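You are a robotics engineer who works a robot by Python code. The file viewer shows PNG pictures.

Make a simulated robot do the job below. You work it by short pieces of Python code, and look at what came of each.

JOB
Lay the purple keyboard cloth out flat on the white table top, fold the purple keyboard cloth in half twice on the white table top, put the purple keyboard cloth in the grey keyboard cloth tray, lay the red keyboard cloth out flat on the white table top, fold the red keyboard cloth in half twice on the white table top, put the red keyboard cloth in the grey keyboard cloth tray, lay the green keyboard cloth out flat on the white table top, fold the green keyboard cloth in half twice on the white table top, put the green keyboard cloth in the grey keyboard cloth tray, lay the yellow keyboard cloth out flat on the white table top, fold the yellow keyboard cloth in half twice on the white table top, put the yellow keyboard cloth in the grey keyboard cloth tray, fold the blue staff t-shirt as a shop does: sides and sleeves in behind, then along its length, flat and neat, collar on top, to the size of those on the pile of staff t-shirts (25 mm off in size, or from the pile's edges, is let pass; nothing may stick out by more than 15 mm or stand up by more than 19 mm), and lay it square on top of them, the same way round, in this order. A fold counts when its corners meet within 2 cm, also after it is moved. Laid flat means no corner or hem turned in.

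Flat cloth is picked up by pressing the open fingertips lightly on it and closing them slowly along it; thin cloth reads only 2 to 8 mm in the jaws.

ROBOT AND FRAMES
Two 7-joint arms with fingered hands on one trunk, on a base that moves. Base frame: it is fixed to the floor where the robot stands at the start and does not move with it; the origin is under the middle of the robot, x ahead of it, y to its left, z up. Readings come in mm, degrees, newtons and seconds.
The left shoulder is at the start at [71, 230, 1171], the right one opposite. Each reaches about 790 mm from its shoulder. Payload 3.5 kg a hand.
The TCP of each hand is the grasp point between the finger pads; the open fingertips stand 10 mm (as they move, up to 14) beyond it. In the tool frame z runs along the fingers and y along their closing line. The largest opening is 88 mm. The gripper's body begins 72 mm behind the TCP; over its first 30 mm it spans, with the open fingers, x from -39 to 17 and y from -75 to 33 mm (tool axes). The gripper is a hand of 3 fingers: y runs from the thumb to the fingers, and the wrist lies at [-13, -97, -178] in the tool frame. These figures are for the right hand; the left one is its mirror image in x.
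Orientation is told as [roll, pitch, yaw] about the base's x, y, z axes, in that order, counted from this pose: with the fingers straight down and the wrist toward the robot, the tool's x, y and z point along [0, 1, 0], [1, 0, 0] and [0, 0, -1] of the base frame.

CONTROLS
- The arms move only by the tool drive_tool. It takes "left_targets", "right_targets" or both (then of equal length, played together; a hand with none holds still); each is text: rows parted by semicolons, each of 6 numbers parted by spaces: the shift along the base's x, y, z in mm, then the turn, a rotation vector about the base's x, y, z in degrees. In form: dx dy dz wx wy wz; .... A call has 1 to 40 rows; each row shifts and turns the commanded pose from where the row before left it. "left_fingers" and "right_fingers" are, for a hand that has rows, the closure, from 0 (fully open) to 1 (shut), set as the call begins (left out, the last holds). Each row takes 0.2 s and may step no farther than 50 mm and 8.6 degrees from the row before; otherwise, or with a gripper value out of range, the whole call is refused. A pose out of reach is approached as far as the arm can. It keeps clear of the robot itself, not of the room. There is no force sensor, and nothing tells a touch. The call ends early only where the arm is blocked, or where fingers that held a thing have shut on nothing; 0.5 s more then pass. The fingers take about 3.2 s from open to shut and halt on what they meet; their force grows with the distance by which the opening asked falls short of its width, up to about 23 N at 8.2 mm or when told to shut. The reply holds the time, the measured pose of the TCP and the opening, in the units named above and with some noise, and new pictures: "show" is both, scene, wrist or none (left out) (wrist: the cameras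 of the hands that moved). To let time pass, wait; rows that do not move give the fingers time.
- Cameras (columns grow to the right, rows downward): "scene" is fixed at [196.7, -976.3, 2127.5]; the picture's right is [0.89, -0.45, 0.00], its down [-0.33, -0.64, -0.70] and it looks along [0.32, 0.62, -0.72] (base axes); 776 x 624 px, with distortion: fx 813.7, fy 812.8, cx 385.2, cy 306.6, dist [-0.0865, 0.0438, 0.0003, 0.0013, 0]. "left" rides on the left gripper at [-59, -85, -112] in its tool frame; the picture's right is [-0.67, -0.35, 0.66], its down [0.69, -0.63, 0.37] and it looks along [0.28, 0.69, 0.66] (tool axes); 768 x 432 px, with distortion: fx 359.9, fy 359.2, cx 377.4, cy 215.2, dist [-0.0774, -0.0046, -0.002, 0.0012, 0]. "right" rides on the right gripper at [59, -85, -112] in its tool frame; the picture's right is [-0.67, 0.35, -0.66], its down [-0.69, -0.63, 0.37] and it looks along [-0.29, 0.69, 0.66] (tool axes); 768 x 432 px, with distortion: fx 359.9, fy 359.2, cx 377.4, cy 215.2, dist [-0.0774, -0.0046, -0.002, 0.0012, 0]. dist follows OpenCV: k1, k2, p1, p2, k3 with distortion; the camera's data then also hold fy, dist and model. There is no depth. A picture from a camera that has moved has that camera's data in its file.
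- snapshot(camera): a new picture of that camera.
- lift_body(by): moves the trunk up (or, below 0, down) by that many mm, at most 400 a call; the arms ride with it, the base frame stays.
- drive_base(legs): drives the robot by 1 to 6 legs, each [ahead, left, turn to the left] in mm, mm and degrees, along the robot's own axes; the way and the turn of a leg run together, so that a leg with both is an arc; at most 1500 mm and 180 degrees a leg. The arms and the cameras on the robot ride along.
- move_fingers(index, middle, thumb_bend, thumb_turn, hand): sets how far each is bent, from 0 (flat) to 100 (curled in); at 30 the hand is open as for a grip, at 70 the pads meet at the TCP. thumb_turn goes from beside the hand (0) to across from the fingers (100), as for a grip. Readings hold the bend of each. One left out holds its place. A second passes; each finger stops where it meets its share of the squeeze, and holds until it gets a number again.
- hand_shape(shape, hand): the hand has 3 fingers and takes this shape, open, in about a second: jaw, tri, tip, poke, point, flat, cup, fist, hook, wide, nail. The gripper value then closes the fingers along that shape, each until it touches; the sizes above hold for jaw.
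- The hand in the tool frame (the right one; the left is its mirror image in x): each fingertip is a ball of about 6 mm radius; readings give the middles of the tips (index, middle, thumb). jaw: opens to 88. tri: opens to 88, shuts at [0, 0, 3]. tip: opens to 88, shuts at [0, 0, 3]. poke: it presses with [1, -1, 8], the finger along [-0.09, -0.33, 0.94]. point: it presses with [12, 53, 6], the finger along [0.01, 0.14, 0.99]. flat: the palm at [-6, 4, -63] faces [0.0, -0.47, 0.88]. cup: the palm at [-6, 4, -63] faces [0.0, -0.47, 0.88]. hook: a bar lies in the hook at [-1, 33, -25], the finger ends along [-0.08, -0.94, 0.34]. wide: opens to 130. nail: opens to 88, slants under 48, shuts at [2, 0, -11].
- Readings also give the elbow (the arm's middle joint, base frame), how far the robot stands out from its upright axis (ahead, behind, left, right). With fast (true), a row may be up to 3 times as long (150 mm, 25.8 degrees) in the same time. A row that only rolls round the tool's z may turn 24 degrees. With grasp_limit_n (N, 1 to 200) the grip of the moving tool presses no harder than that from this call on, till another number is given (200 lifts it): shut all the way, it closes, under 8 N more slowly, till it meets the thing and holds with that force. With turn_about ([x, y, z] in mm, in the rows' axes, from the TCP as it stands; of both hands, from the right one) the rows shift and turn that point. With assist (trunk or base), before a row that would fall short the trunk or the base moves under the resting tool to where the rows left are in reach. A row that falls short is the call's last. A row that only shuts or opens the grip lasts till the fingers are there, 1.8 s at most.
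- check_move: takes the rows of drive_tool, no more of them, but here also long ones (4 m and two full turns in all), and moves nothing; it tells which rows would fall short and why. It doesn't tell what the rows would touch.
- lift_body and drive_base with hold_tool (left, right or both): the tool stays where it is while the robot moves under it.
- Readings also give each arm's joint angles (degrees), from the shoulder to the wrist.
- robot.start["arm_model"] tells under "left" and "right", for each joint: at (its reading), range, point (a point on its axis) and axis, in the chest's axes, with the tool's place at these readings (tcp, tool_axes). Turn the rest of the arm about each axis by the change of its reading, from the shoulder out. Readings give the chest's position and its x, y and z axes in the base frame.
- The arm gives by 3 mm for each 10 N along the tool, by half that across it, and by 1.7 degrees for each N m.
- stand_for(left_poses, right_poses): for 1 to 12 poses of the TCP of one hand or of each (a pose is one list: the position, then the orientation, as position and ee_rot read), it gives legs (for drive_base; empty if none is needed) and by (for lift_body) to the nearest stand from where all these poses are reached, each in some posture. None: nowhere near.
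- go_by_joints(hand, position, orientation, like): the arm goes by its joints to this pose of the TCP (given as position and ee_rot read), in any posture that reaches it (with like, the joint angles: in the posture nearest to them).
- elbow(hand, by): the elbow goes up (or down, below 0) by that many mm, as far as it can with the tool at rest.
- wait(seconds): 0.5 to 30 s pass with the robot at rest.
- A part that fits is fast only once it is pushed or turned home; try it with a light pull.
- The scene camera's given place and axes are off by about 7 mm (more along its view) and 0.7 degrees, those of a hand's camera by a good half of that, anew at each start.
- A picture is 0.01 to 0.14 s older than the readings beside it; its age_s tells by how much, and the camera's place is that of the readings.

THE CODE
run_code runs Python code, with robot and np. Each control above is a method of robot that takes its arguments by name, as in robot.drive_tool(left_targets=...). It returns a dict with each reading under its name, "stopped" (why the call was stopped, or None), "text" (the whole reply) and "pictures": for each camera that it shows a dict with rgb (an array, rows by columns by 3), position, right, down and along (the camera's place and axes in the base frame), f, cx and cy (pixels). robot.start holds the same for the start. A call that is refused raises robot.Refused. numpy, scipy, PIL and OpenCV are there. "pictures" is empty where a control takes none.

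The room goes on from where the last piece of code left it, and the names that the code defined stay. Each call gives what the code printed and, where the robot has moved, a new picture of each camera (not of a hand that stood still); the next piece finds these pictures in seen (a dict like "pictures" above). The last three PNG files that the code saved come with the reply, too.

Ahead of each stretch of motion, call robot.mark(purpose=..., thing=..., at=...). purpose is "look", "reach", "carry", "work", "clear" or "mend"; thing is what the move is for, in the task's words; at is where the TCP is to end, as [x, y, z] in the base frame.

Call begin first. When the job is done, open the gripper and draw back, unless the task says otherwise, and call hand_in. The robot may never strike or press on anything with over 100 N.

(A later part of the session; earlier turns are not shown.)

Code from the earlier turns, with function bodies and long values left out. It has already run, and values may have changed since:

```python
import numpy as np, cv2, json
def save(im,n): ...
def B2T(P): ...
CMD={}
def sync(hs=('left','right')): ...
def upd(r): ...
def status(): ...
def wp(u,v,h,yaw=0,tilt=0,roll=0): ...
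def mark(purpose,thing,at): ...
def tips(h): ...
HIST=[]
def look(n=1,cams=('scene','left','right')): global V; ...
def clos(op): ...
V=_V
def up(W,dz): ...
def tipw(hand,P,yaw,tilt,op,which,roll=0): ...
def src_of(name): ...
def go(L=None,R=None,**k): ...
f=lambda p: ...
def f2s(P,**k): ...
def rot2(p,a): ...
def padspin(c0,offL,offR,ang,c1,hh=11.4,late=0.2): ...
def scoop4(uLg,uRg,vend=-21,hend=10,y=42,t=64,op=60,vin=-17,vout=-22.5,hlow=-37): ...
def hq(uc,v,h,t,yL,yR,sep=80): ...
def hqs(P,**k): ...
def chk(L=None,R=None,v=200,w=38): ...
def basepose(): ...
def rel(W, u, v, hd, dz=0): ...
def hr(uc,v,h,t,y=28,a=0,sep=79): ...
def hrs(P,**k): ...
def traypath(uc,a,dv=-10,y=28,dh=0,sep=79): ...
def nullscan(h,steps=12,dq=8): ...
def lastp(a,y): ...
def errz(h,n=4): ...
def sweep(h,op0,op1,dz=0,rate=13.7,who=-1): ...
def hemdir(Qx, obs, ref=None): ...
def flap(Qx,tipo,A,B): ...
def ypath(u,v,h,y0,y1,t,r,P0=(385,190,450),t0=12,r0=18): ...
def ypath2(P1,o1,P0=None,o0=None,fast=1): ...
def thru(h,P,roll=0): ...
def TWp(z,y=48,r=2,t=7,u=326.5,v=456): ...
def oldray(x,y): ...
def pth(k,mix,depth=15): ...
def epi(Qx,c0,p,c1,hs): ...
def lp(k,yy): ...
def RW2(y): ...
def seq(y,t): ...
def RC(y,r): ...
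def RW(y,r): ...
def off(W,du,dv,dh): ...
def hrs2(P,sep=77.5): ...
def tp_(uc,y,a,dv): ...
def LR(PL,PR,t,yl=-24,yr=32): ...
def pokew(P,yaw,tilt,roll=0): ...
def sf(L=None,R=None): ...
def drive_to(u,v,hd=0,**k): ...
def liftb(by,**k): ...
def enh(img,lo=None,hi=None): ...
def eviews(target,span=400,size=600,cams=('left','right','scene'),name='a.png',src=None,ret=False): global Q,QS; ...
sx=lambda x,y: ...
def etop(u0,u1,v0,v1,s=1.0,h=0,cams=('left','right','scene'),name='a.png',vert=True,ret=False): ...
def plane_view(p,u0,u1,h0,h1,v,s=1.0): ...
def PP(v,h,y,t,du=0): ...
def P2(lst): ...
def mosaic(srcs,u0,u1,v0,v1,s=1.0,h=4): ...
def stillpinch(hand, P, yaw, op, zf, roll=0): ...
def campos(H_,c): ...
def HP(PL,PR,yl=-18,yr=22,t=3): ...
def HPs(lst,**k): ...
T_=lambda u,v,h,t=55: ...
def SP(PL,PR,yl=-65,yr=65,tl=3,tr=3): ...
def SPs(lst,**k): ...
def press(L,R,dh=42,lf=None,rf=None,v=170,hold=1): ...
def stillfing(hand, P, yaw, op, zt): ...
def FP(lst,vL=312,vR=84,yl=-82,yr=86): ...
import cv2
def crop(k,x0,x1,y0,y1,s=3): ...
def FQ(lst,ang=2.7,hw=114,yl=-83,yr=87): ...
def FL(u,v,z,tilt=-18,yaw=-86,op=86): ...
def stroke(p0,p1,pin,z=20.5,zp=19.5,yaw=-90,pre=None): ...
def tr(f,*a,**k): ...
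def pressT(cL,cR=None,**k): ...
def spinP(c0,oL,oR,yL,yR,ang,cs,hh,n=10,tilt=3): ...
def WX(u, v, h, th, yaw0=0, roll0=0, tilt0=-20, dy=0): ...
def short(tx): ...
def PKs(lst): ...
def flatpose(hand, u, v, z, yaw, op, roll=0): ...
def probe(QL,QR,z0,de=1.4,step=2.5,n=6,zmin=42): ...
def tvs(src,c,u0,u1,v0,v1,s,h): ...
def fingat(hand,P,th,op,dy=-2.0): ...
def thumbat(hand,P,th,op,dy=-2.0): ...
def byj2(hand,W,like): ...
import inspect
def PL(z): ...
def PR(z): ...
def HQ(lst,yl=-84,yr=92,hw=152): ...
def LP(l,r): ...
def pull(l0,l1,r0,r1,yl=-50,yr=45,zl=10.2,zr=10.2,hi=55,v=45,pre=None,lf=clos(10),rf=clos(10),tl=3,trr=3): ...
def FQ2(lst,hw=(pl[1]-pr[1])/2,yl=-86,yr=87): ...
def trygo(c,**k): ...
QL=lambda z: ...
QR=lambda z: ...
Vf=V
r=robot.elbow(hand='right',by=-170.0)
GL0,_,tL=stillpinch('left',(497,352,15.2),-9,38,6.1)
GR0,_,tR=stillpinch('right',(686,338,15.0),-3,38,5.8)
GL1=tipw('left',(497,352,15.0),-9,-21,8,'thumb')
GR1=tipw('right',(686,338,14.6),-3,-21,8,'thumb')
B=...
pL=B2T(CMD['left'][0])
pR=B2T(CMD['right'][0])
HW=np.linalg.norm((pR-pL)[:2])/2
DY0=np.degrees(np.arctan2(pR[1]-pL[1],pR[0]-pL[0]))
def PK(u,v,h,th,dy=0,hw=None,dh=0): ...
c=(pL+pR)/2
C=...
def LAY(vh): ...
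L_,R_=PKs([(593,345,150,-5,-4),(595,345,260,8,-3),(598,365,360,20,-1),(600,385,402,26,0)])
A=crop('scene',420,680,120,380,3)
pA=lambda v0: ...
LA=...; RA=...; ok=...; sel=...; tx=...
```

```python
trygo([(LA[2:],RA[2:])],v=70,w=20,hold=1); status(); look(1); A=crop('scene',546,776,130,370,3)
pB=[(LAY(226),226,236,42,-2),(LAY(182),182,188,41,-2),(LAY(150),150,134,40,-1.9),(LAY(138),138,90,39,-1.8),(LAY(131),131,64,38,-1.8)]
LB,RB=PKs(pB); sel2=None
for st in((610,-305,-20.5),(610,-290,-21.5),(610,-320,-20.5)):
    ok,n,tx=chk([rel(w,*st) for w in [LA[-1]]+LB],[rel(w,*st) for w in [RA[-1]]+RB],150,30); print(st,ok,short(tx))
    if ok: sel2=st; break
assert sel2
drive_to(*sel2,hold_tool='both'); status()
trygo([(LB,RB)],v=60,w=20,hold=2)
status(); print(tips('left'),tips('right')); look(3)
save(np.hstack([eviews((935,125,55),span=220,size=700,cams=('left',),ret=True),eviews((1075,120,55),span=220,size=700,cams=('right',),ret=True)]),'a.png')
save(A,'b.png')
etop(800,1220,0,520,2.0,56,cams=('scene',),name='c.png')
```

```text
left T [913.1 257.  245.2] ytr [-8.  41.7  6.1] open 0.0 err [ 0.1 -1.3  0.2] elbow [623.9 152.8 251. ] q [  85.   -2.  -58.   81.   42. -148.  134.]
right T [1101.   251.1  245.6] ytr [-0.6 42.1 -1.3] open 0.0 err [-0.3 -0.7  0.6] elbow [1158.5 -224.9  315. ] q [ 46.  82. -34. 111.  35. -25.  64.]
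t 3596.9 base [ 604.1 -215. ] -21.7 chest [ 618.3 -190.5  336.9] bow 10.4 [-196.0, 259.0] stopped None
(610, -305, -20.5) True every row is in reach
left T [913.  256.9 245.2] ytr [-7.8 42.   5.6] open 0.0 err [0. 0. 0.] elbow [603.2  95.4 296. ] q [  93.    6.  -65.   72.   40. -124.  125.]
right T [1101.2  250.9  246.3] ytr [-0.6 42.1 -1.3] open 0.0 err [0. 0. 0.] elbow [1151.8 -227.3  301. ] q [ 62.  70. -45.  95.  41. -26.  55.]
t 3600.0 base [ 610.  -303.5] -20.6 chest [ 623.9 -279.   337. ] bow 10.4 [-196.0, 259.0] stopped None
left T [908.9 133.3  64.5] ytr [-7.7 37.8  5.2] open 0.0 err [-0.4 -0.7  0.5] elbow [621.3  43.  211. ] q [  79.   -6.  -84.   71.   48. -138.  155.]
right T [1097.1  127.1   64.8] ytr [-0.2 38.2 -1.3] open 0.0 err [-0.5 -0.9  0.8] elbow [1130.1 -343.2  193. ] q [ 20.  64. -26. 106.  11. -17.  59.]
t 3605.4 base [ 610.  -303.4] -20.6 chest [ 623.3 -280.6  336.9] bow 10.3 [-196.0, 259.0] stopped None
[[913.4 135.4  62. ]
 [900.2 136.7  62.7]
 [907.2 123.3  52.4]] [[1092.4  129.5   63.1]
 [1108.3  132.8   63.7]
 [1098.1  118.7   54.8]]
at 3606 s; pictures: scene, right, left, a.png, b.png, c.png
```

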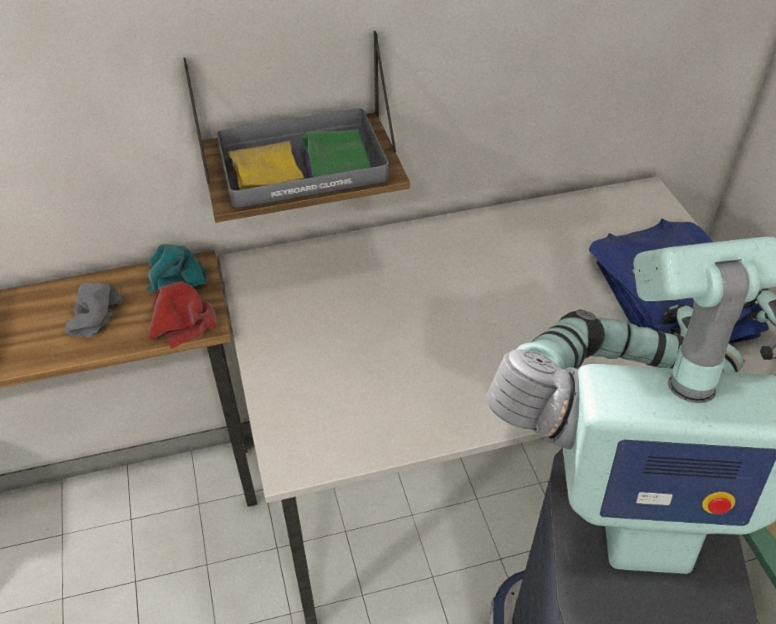

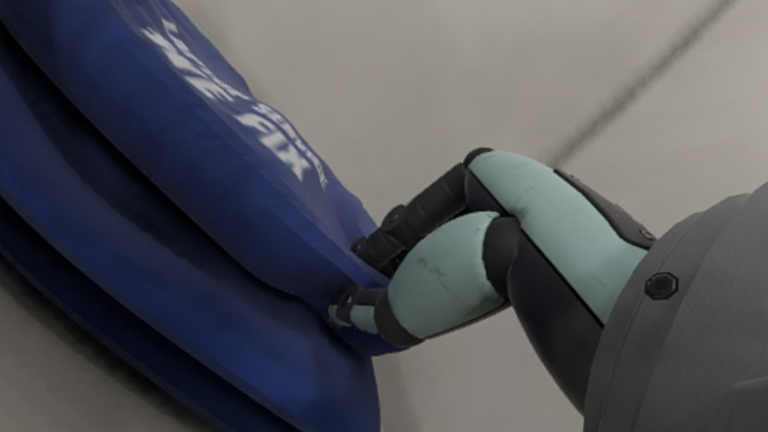

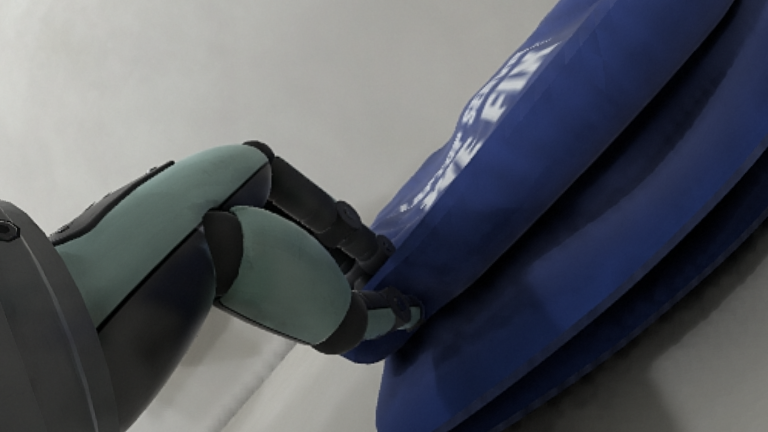

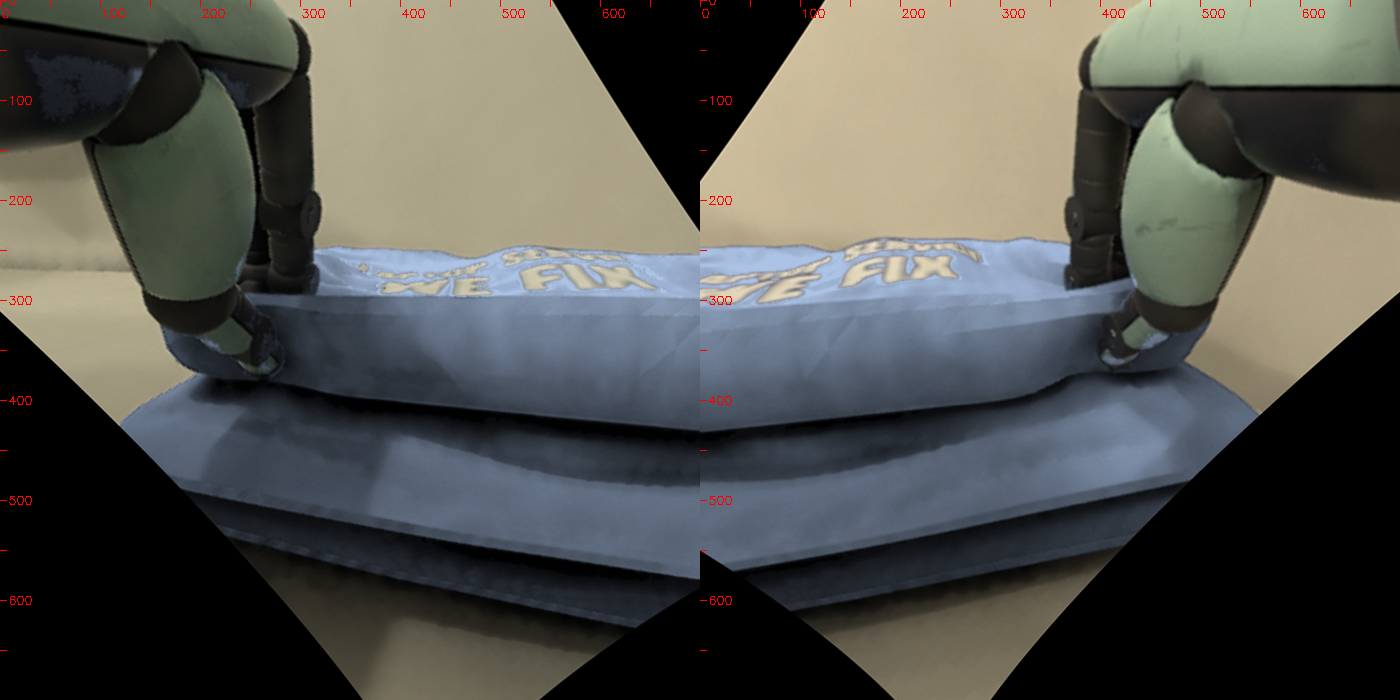

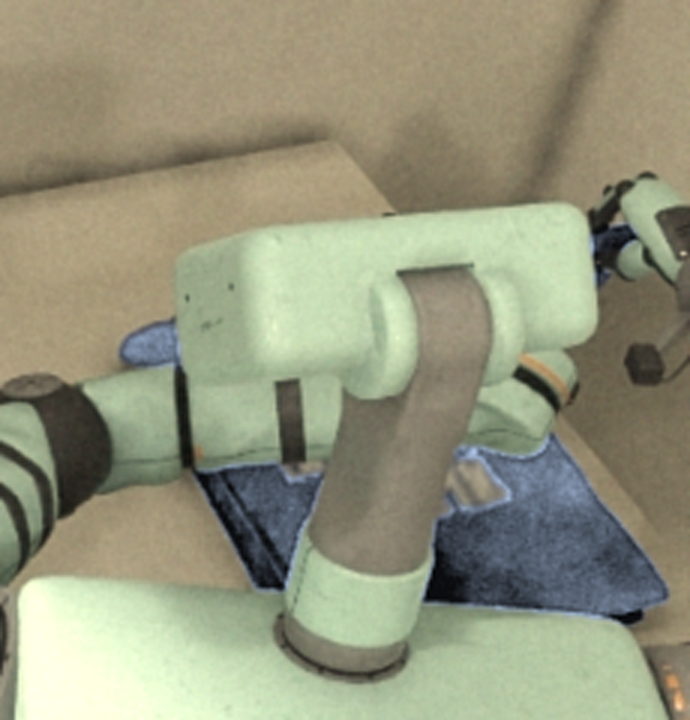

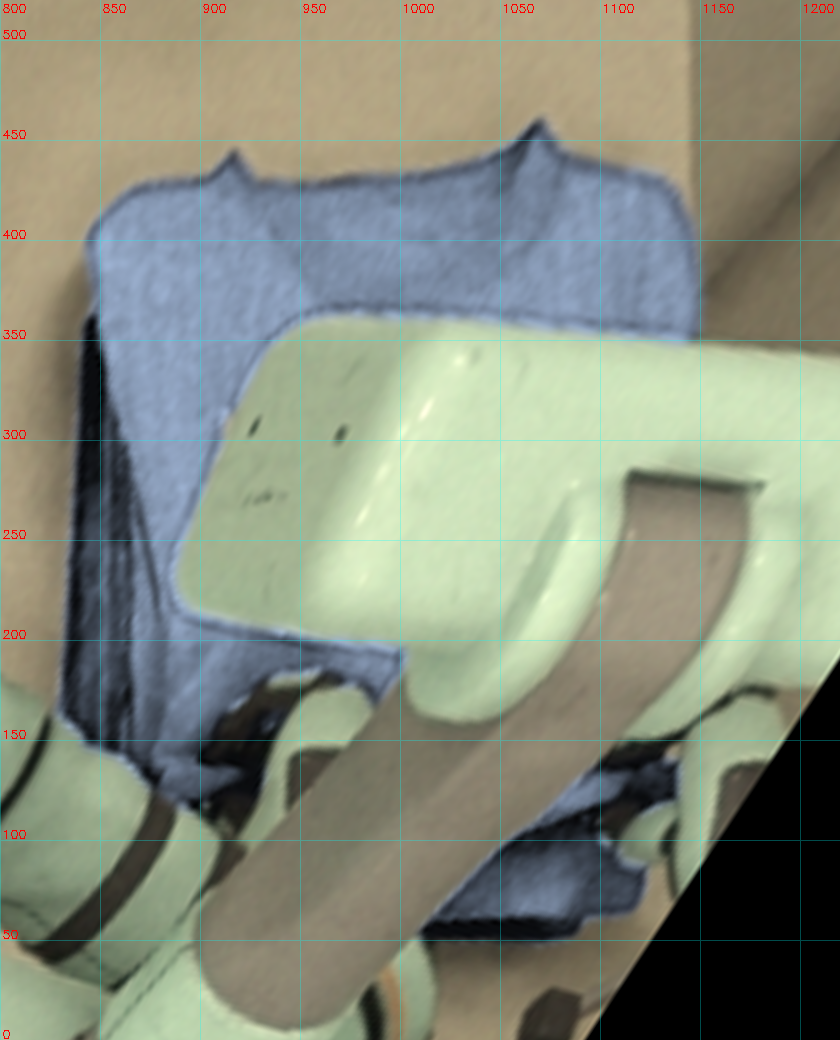

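```python
print(inspect.currentframe().f_code.co_filename,len(HIST))
def findh(cond):
    return [i for i in range(740,len(HIST)) if 'scene' in HIST[i] and cond(i)]
iv=[i for i in range(755,len(HIST)) if HIST[i] is Vf]
bare=None
for i in range(len(HIST)-1,760,-1):
    im=HIST[i]['scene']['rgb'].astype(int); r=im[238:345,600:765]
    s=((r[...,2]-r[...,0])>25).sum()
    if bare is None or s>bare[0]: bare=(s,i) if i<len(HIST)-6 and i>772 else bare
print(bare); BARE=HIST[bare[1]]
old=[i for i in range(745,772) if 'scene' in HIST[i]]
A=tvs(BARE,'scene',810,1190,40,490,1.55,41); B=tvs(V,'scene',810,1190,40,490,1.55,52); C=tvs(HIST[757],'scene',810,1190,40,490,1.55,52)
save(np.hstack([A,B,C]),'a.png')
save(np.hstack([cv2.resize(np.clip((s['scene']['rgb'][205:300,580:730]/255.)**0.55*300,0,255).astype(np.uint8),None,fx=6,fy=6,interpolation=cv2.INTER_CUBIC) for s in(BARE,V)]),'b.png')
```

```text
code915 820
(np.int64(10497), 773)
at 3606 s; pictures: a.png, b.png
```

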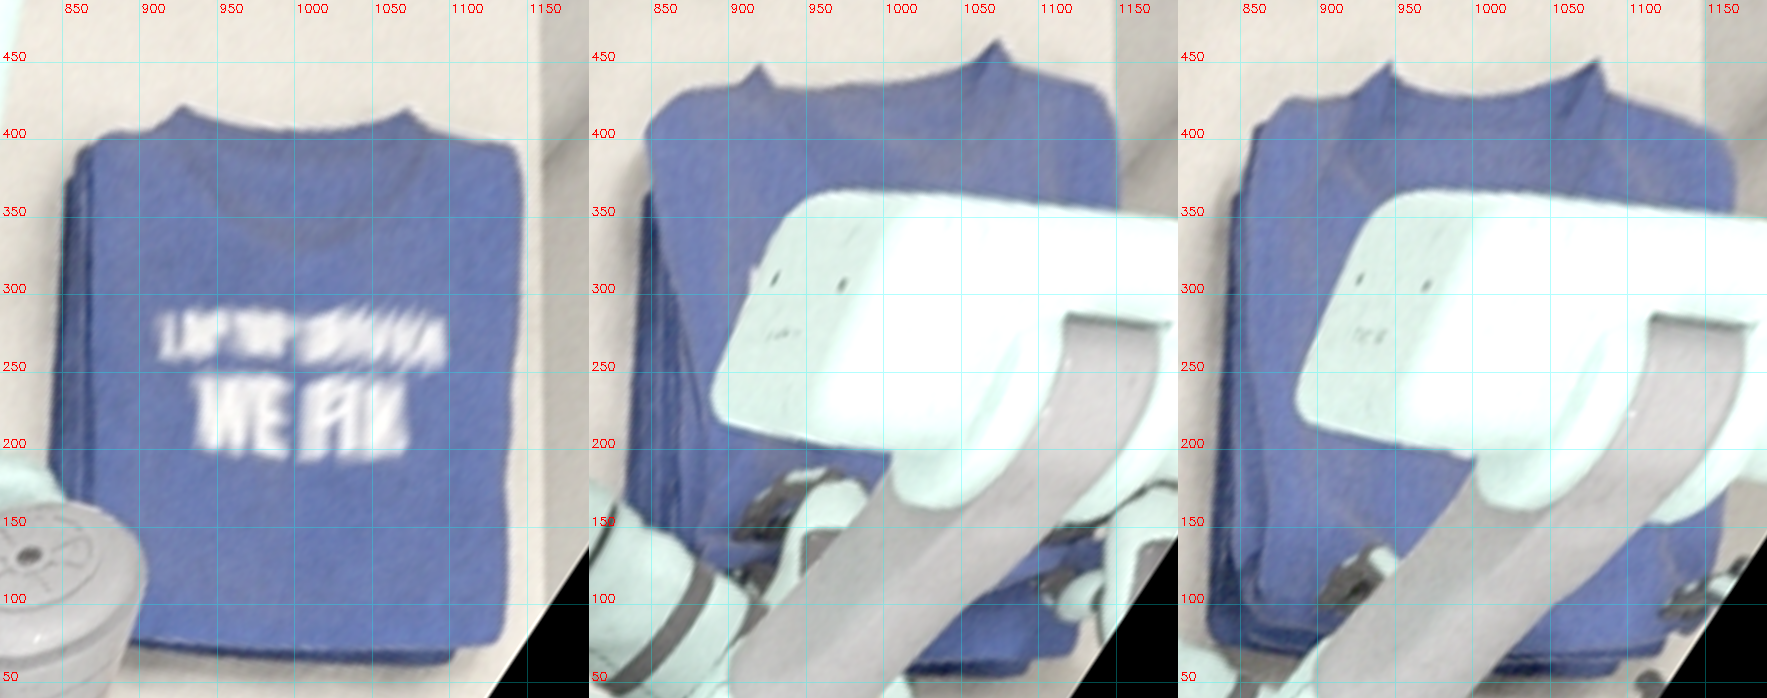

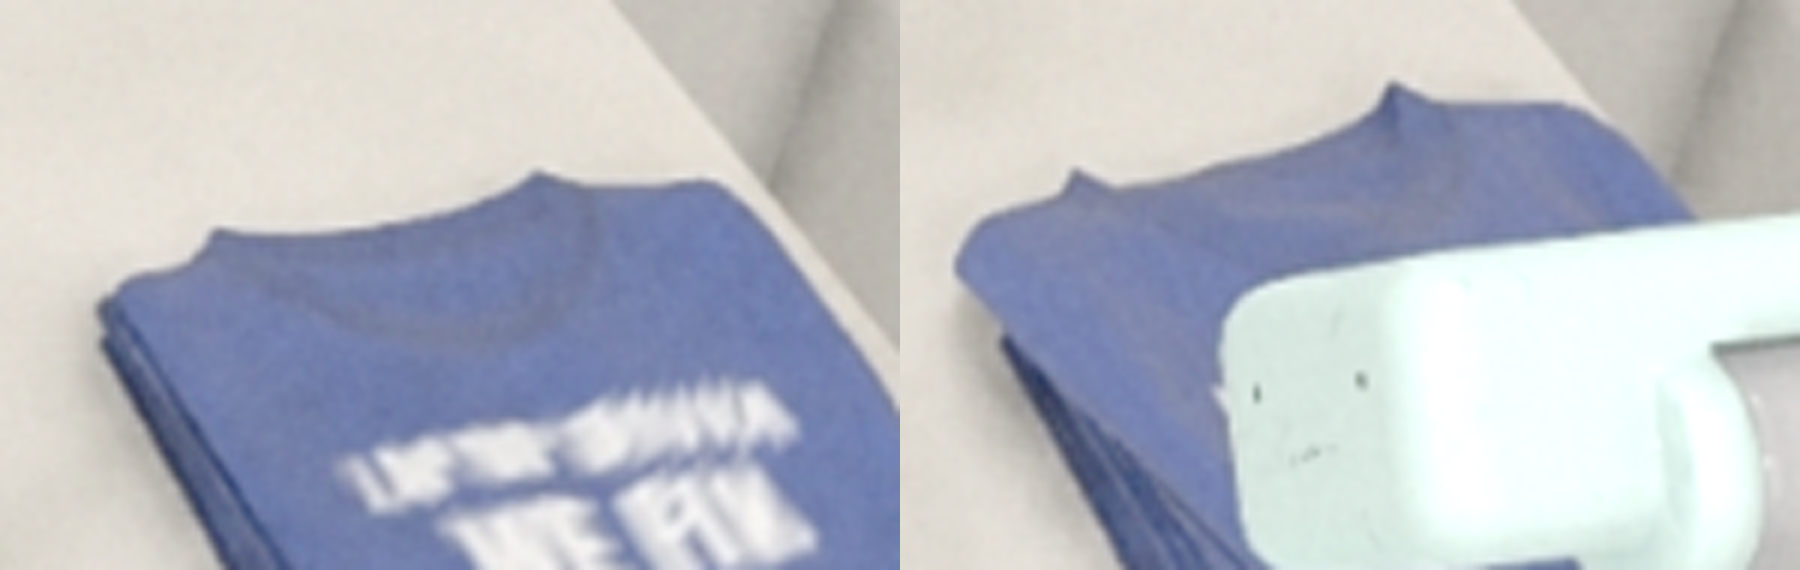

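```python
L_,R_=PKs([(1003.5,103,61,38,-2.2)])
trygo([(L_,R_)],v=25,w=20,hold=2)
look(1); Vd=V
mark('clear','blue staff t-shirt',(1130,130,165))
L_,R_=PKs([(1003.5,105,68,38,-2.2)]); tr(go,L=L_,R=R_,lf=clos(26),rf=clos(26),v=8,ease=False,hold=1)
L_,R_=PKs([(1003,80,69,38,-2.2),(1002.5,56,75,36,-2.2)])
trygo([(L_,R_)],v=45,hold=1)
look(2); Vq0=V; A=np.hstack([eviews((935,95,50),span=260,size=700,cams=('left',),ret=True),eviews((1075,90,50),span=260,size=700,cams=('right',),ret=True)])
tr(trygo,[([wp(890,68,120,-20,25,0),wp(870,150,175,y,6,0)],[wp(1115,62,120,5,25,0),wp(1140,150,175,yr,6,0)]) for y,yr in((-45,30),(-50,20),(-35,10))],v=120,hold=1)
status(); look(3); Vq1=V
for c in('left','right'): print(B2T(V[c]['position']).round(0))
save(A,'b.png')
save(np.hstack([etop(820,1190,30,470,2.3,56,cams=(c,),ret=True) for c in('left','right')]),'a.png')
save(np.hstack([tvs(s_,'scene',810,1190,40,490,1.55,h) for s_,h in((BARE,41),(Vd,54),(V,54))]),'c.png')
```

```text
left T [869.8 149.9 175.8] ytr [-45.    6.   -0.1] open 28.3 err [-0.2 -0.1  0.8] elbow [503.  144.9 293. ] q [ 86.  27. -61. 102.  72. -98.  94.]
right T [1140.5  149.2  174.8] ytr [30.1  6.1  0.1] open 26.8 err [ 0.5 -0.8 -0.2] elbow [1150.2 -224.5  297. ] q [ 60.  69. -34.  75. 125. -78. -17.]
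t 3614.6 base [ 610.  -303.4] -20.6 chest [ 623.7 -279.3  337.1] bow 10.4 [-196.0, 259.0] stopped None
[842.  36. 282.]
[1139.   35.  280.]
at 3615 s; pictures: scene, right, left, b.png, a.png, c.png
```

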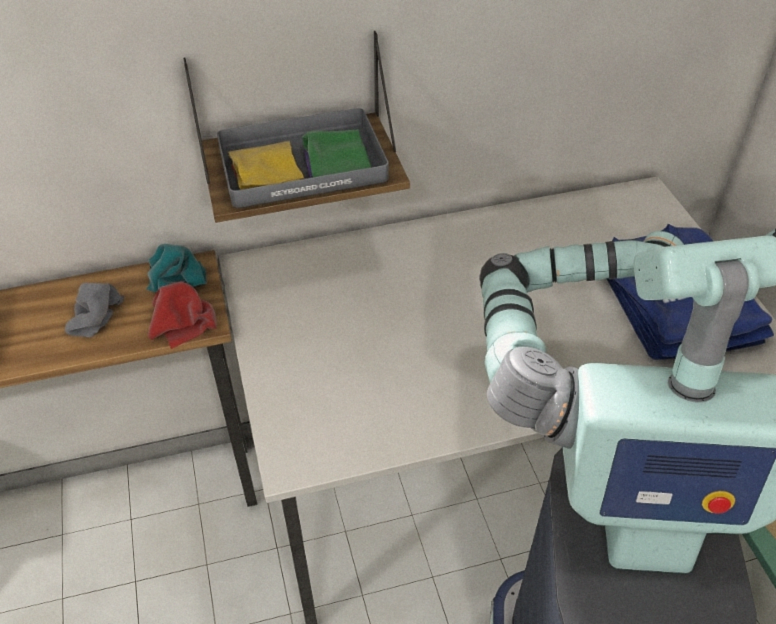

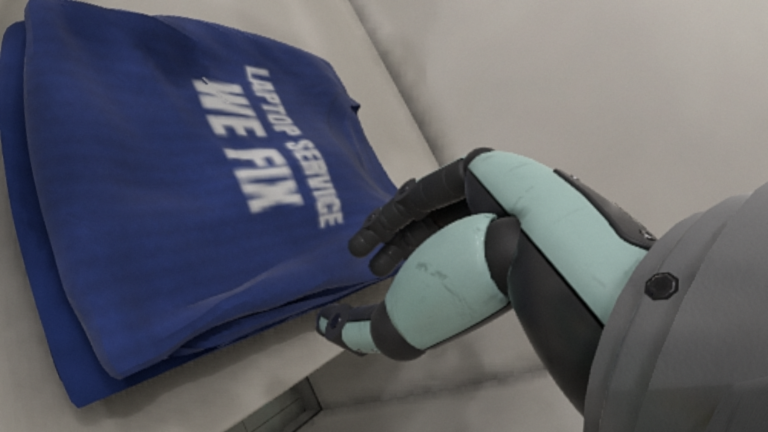

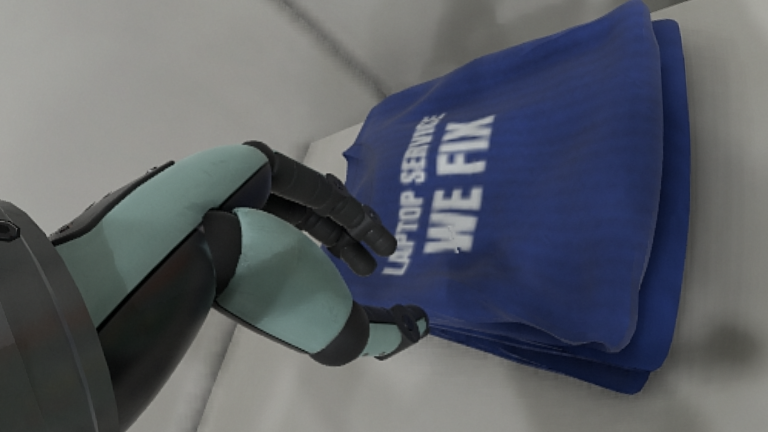

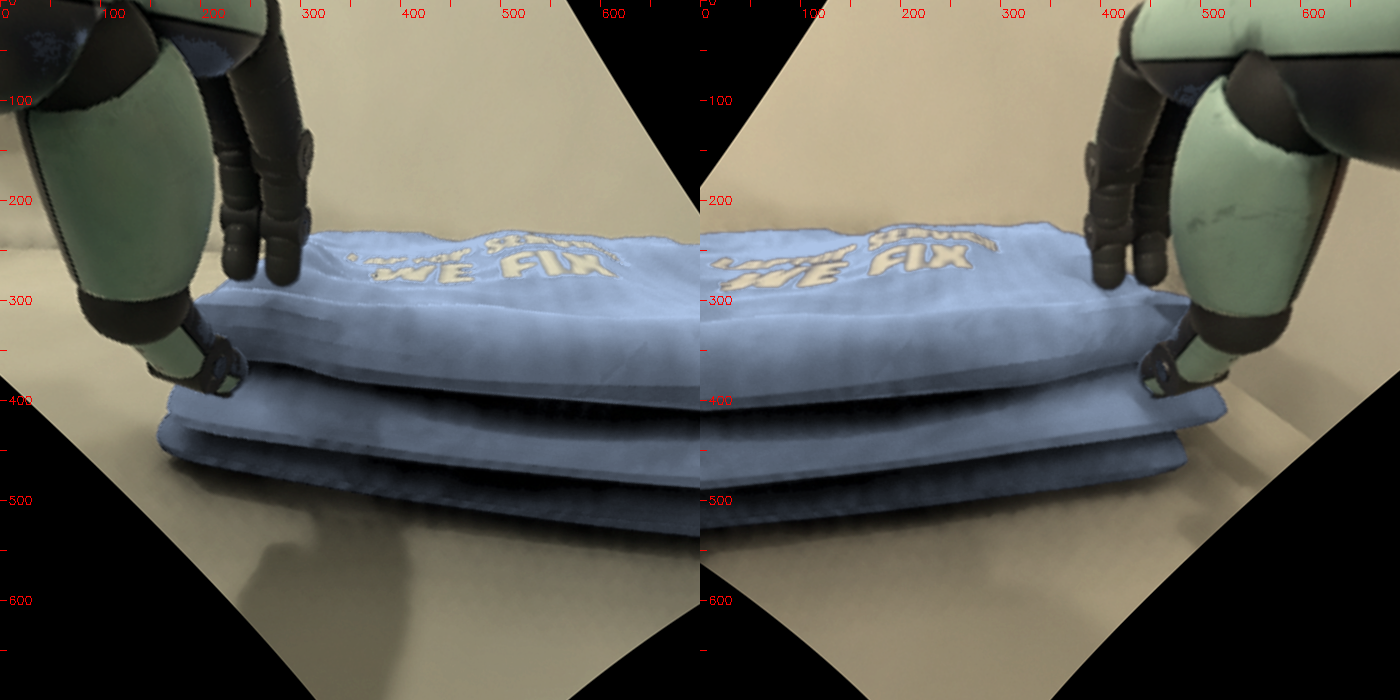

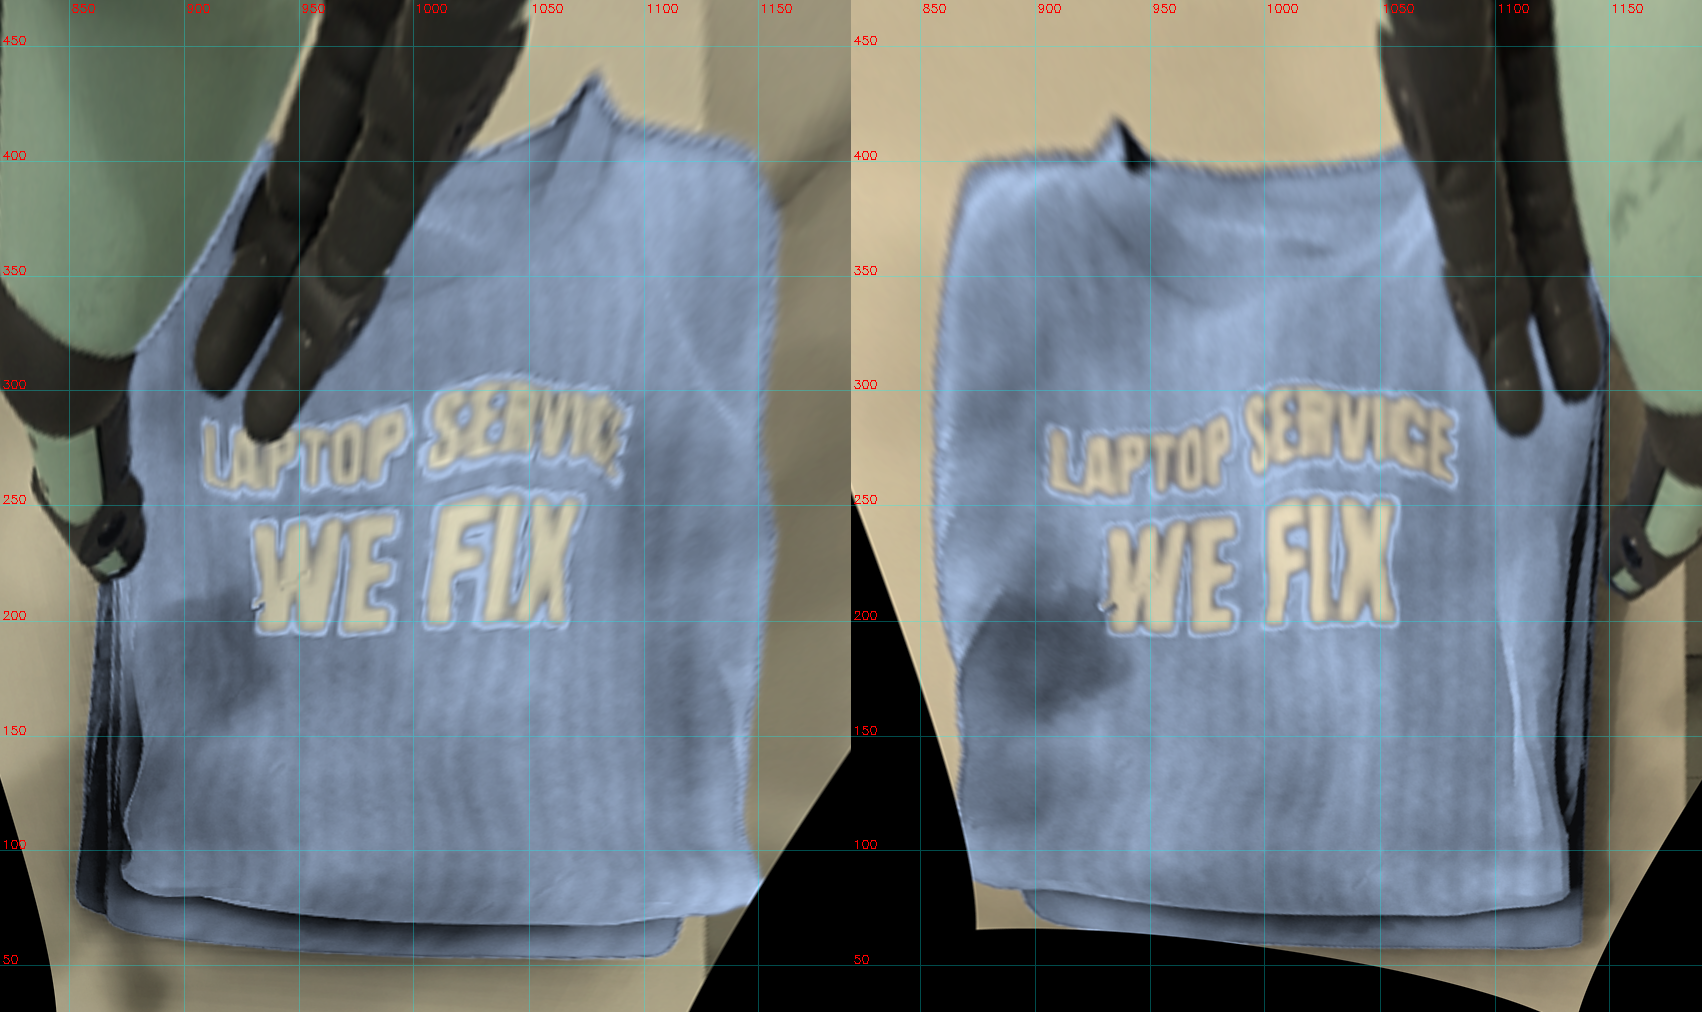

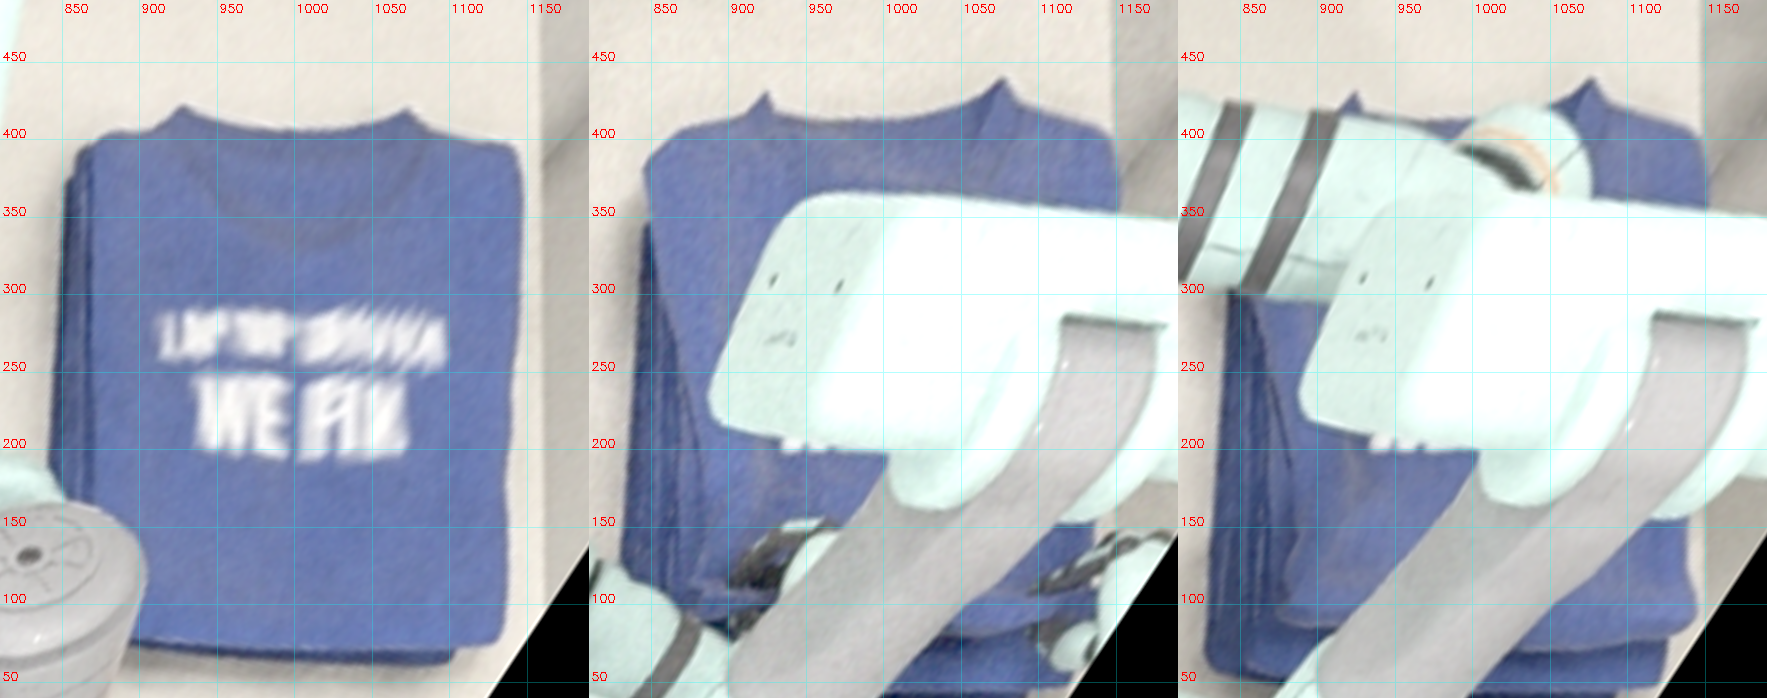

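```python
mark('look','blue staff t-shirt',(1195,215,160))
tr(trygo,[([wp(792,255,160,-6,8,0)],[wp(u,v,160,y,10,0)]) for u,v,y in((1198,225,2),(1195,200,2),(1185,180,5))],v=130,hold=1)
status(); look(4); Vq2=V
for c in('left','right'): print(B2T(V[c]['position']).round(0))
save(np.hstack([tvs(V,c,820,1190,100,480,2.4,52) for c in('left','right')]),'a.png')
save(np.hstack([eviews((885,370,50),span=200,size=850,cams=('left',),ret=True),eviews((1120,370,50),span=200,size=850,cams=('right',),ret=True)]),'b.png')
```

```text
left T [792.1 255.4 160. ] ytr [-6.1  8.1 -0.1] open 28.3 err [0.1 0.4 0. ] elbow [478.2 151.  296. ] q [  85.   32.  -64.   95.   76. -120.  128.]
right T [1197.1  225.4  160. ] ytr [ 1.9 10.   0.2] open 26.8 err [-0.9  0.4  0. ] elbow [1131.4 -178.4  292. ] q [ 67.  60. -39.  61. 102. -61.   0.]
t 3616.4 base [ 610.  -303.4] -20.6 chest [ 623.4 -278.2  337.1] bow 10.4 [-196.0, 259.0] stopped None
[841. 145. 262.]
[1143.  119.  259.]
at 3616 s; pictures: scene, right, left, a.png, b.png
```

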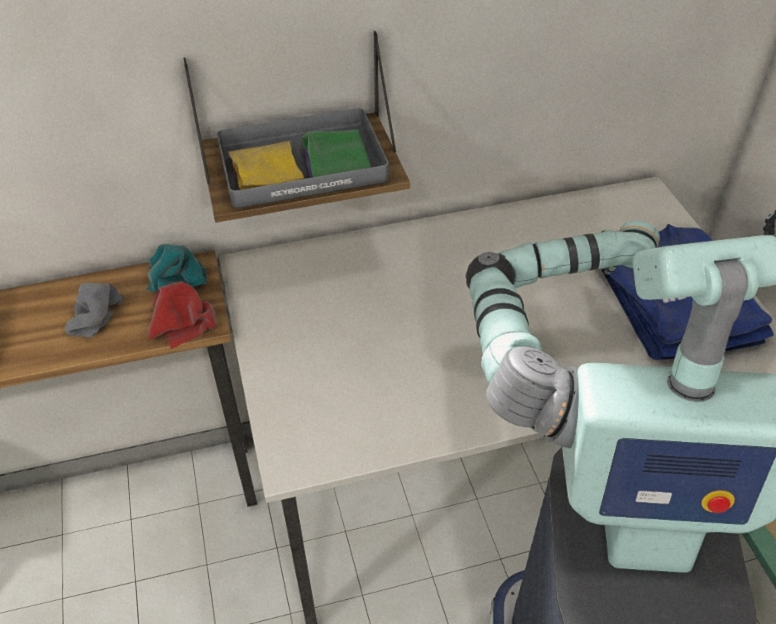

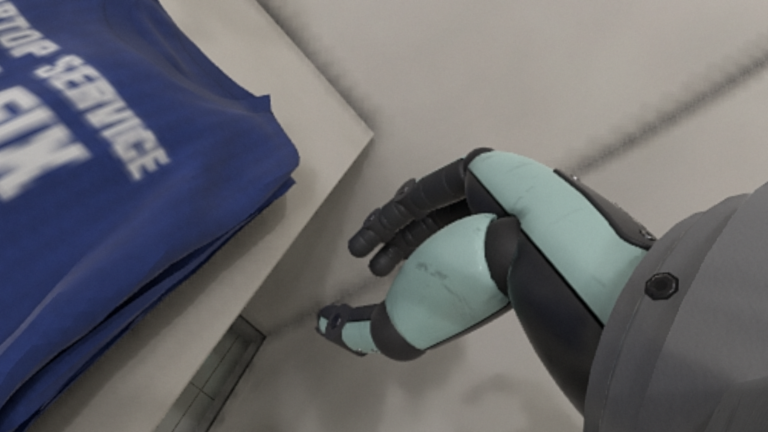

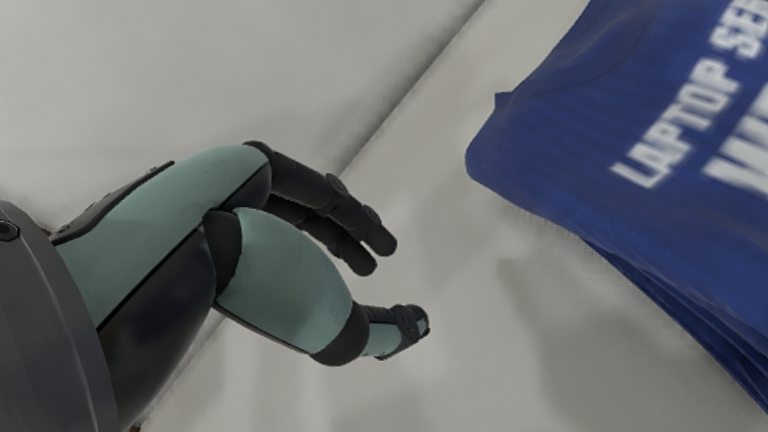

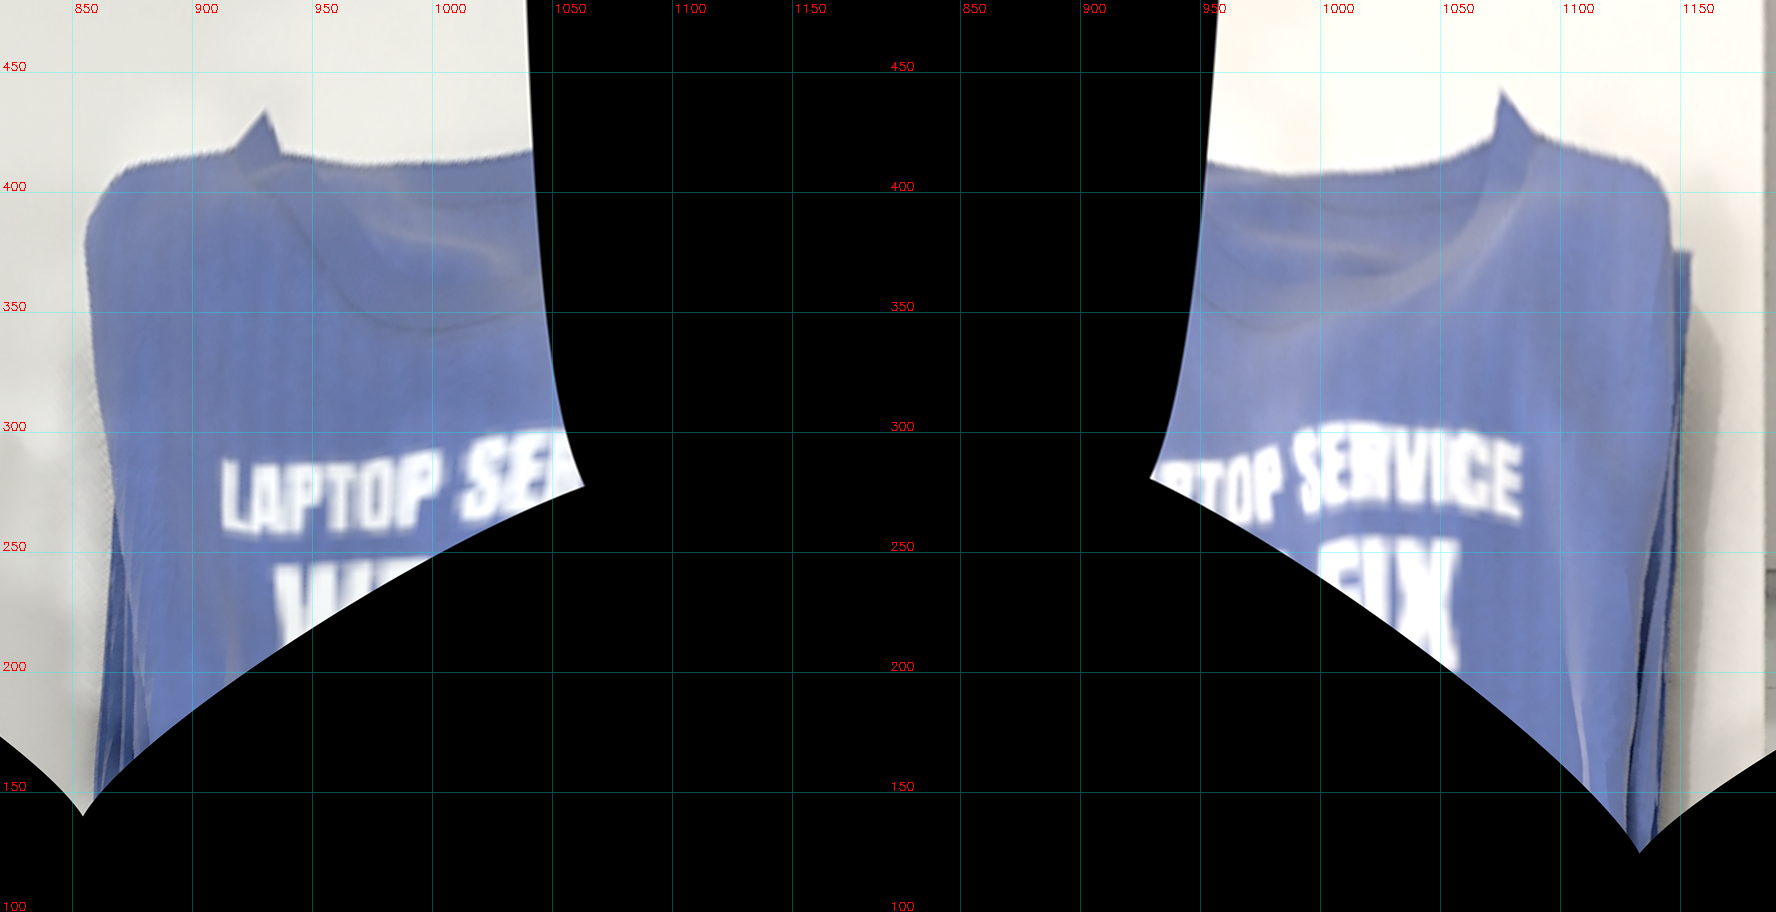

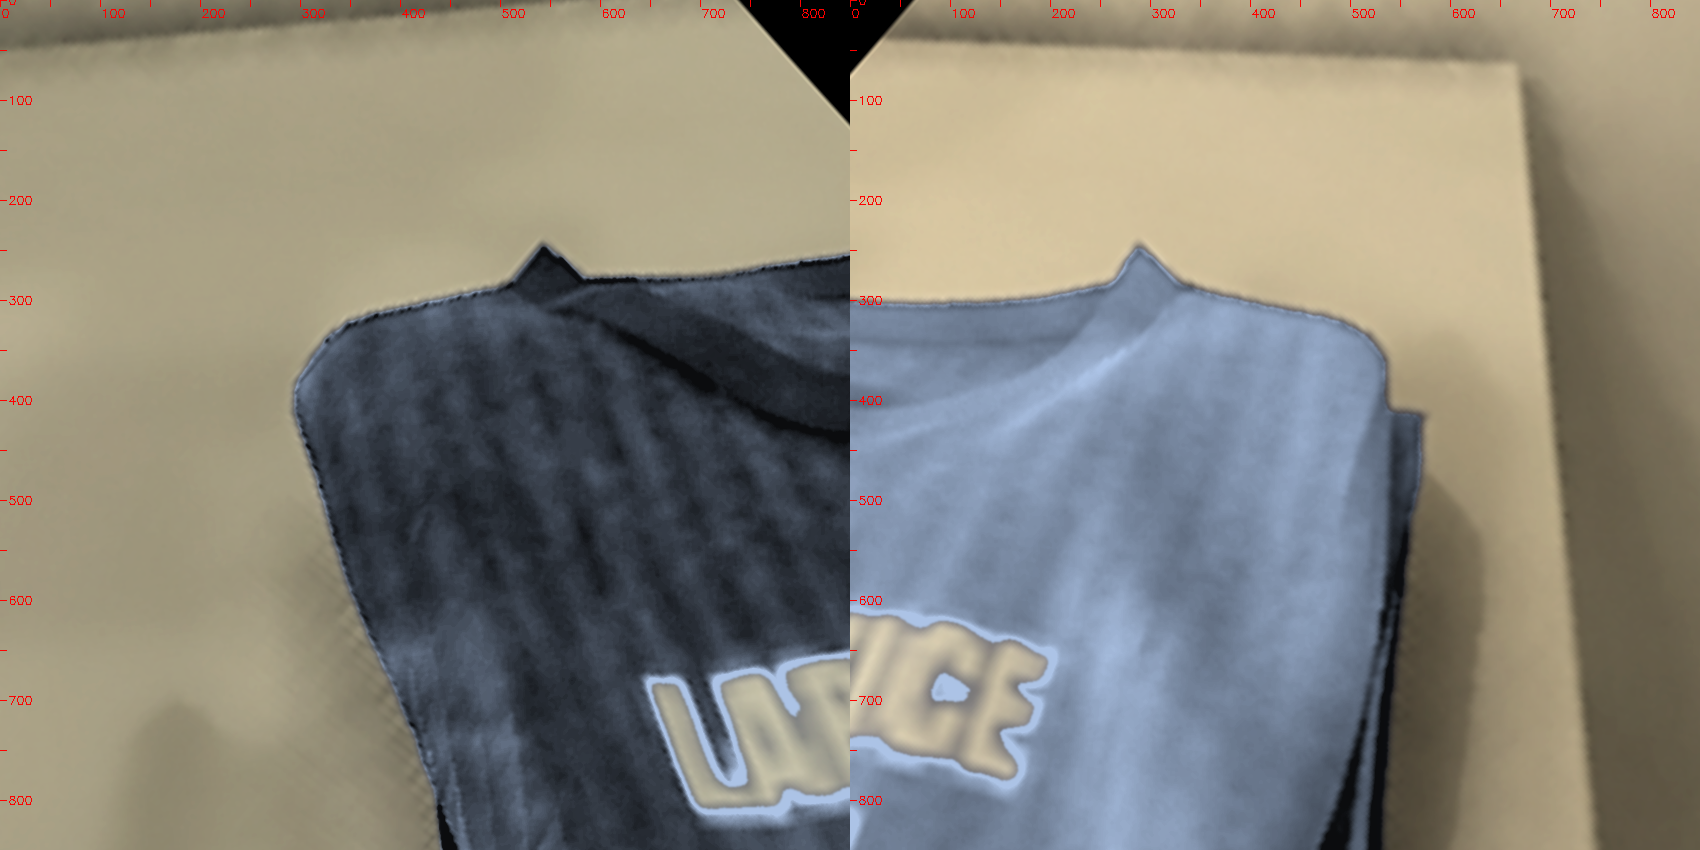

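```python
import inspect
print(inspect.currentframe().f_code.co_filename)
print(status())
print(src_of('look')); print(src_of('etop')); print(src_of('tvs')); print(src_of('eviews'))
```

```text
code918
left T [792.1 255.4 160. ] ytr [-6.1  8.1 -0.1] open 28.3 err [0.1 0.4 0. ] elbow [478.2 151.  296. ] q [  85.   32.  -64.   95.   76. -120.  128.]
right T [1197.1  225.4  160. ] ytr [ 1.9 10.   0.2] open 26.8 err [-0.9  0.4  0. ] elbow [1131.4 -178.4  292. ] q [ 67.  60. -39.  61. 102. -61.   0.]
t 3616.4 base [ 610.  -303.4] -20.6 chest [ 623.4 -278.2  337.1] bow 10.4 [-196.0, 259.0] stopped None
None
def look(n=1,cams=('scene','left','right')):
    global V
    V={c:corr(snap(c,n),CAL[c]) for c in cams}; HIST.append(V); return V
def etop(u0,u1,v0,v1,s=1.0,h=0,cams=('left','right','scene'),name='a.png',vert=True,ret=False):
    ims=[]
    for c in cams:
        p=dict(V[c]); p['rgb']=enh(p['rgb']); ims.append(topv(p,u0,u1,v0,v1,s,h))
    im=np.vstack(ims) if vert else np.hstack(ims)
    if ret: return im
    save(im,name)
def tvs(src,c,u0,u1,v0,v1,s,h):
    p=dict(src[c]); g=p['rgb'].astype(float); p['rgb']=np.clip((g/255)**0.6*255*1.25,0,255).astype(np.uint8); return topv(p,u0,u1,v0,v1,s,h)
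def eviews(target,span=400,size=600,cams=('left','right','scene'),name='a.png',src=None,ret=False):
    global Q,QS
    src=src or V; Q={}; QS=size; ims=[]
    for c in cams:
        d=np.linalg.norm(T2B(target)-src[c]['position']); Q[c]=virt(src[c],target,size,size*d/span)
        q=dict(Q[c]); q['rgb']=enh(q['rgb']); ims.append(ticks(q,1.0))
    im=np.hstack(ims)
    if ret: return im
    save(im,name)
at 3616 s; pictures: none, as the robot has not moved
```

```python
look(4)
a=tvs(V,'scene',820,1200,30,480,2.0,58); b=tvs(BARE,'scene',820,1200,30,480,2.0,41)
save(np.hstack([a,b]),'a.png')
eviews((1000,250,55),span=520,size=640,name='b.png')
save(np.vstack([enh(V['left']['rgb']),enh(V['right']['rgb'])]),'c.png')
```

```text
at 3616 s; pictures: a.png, b.png, c.png
```

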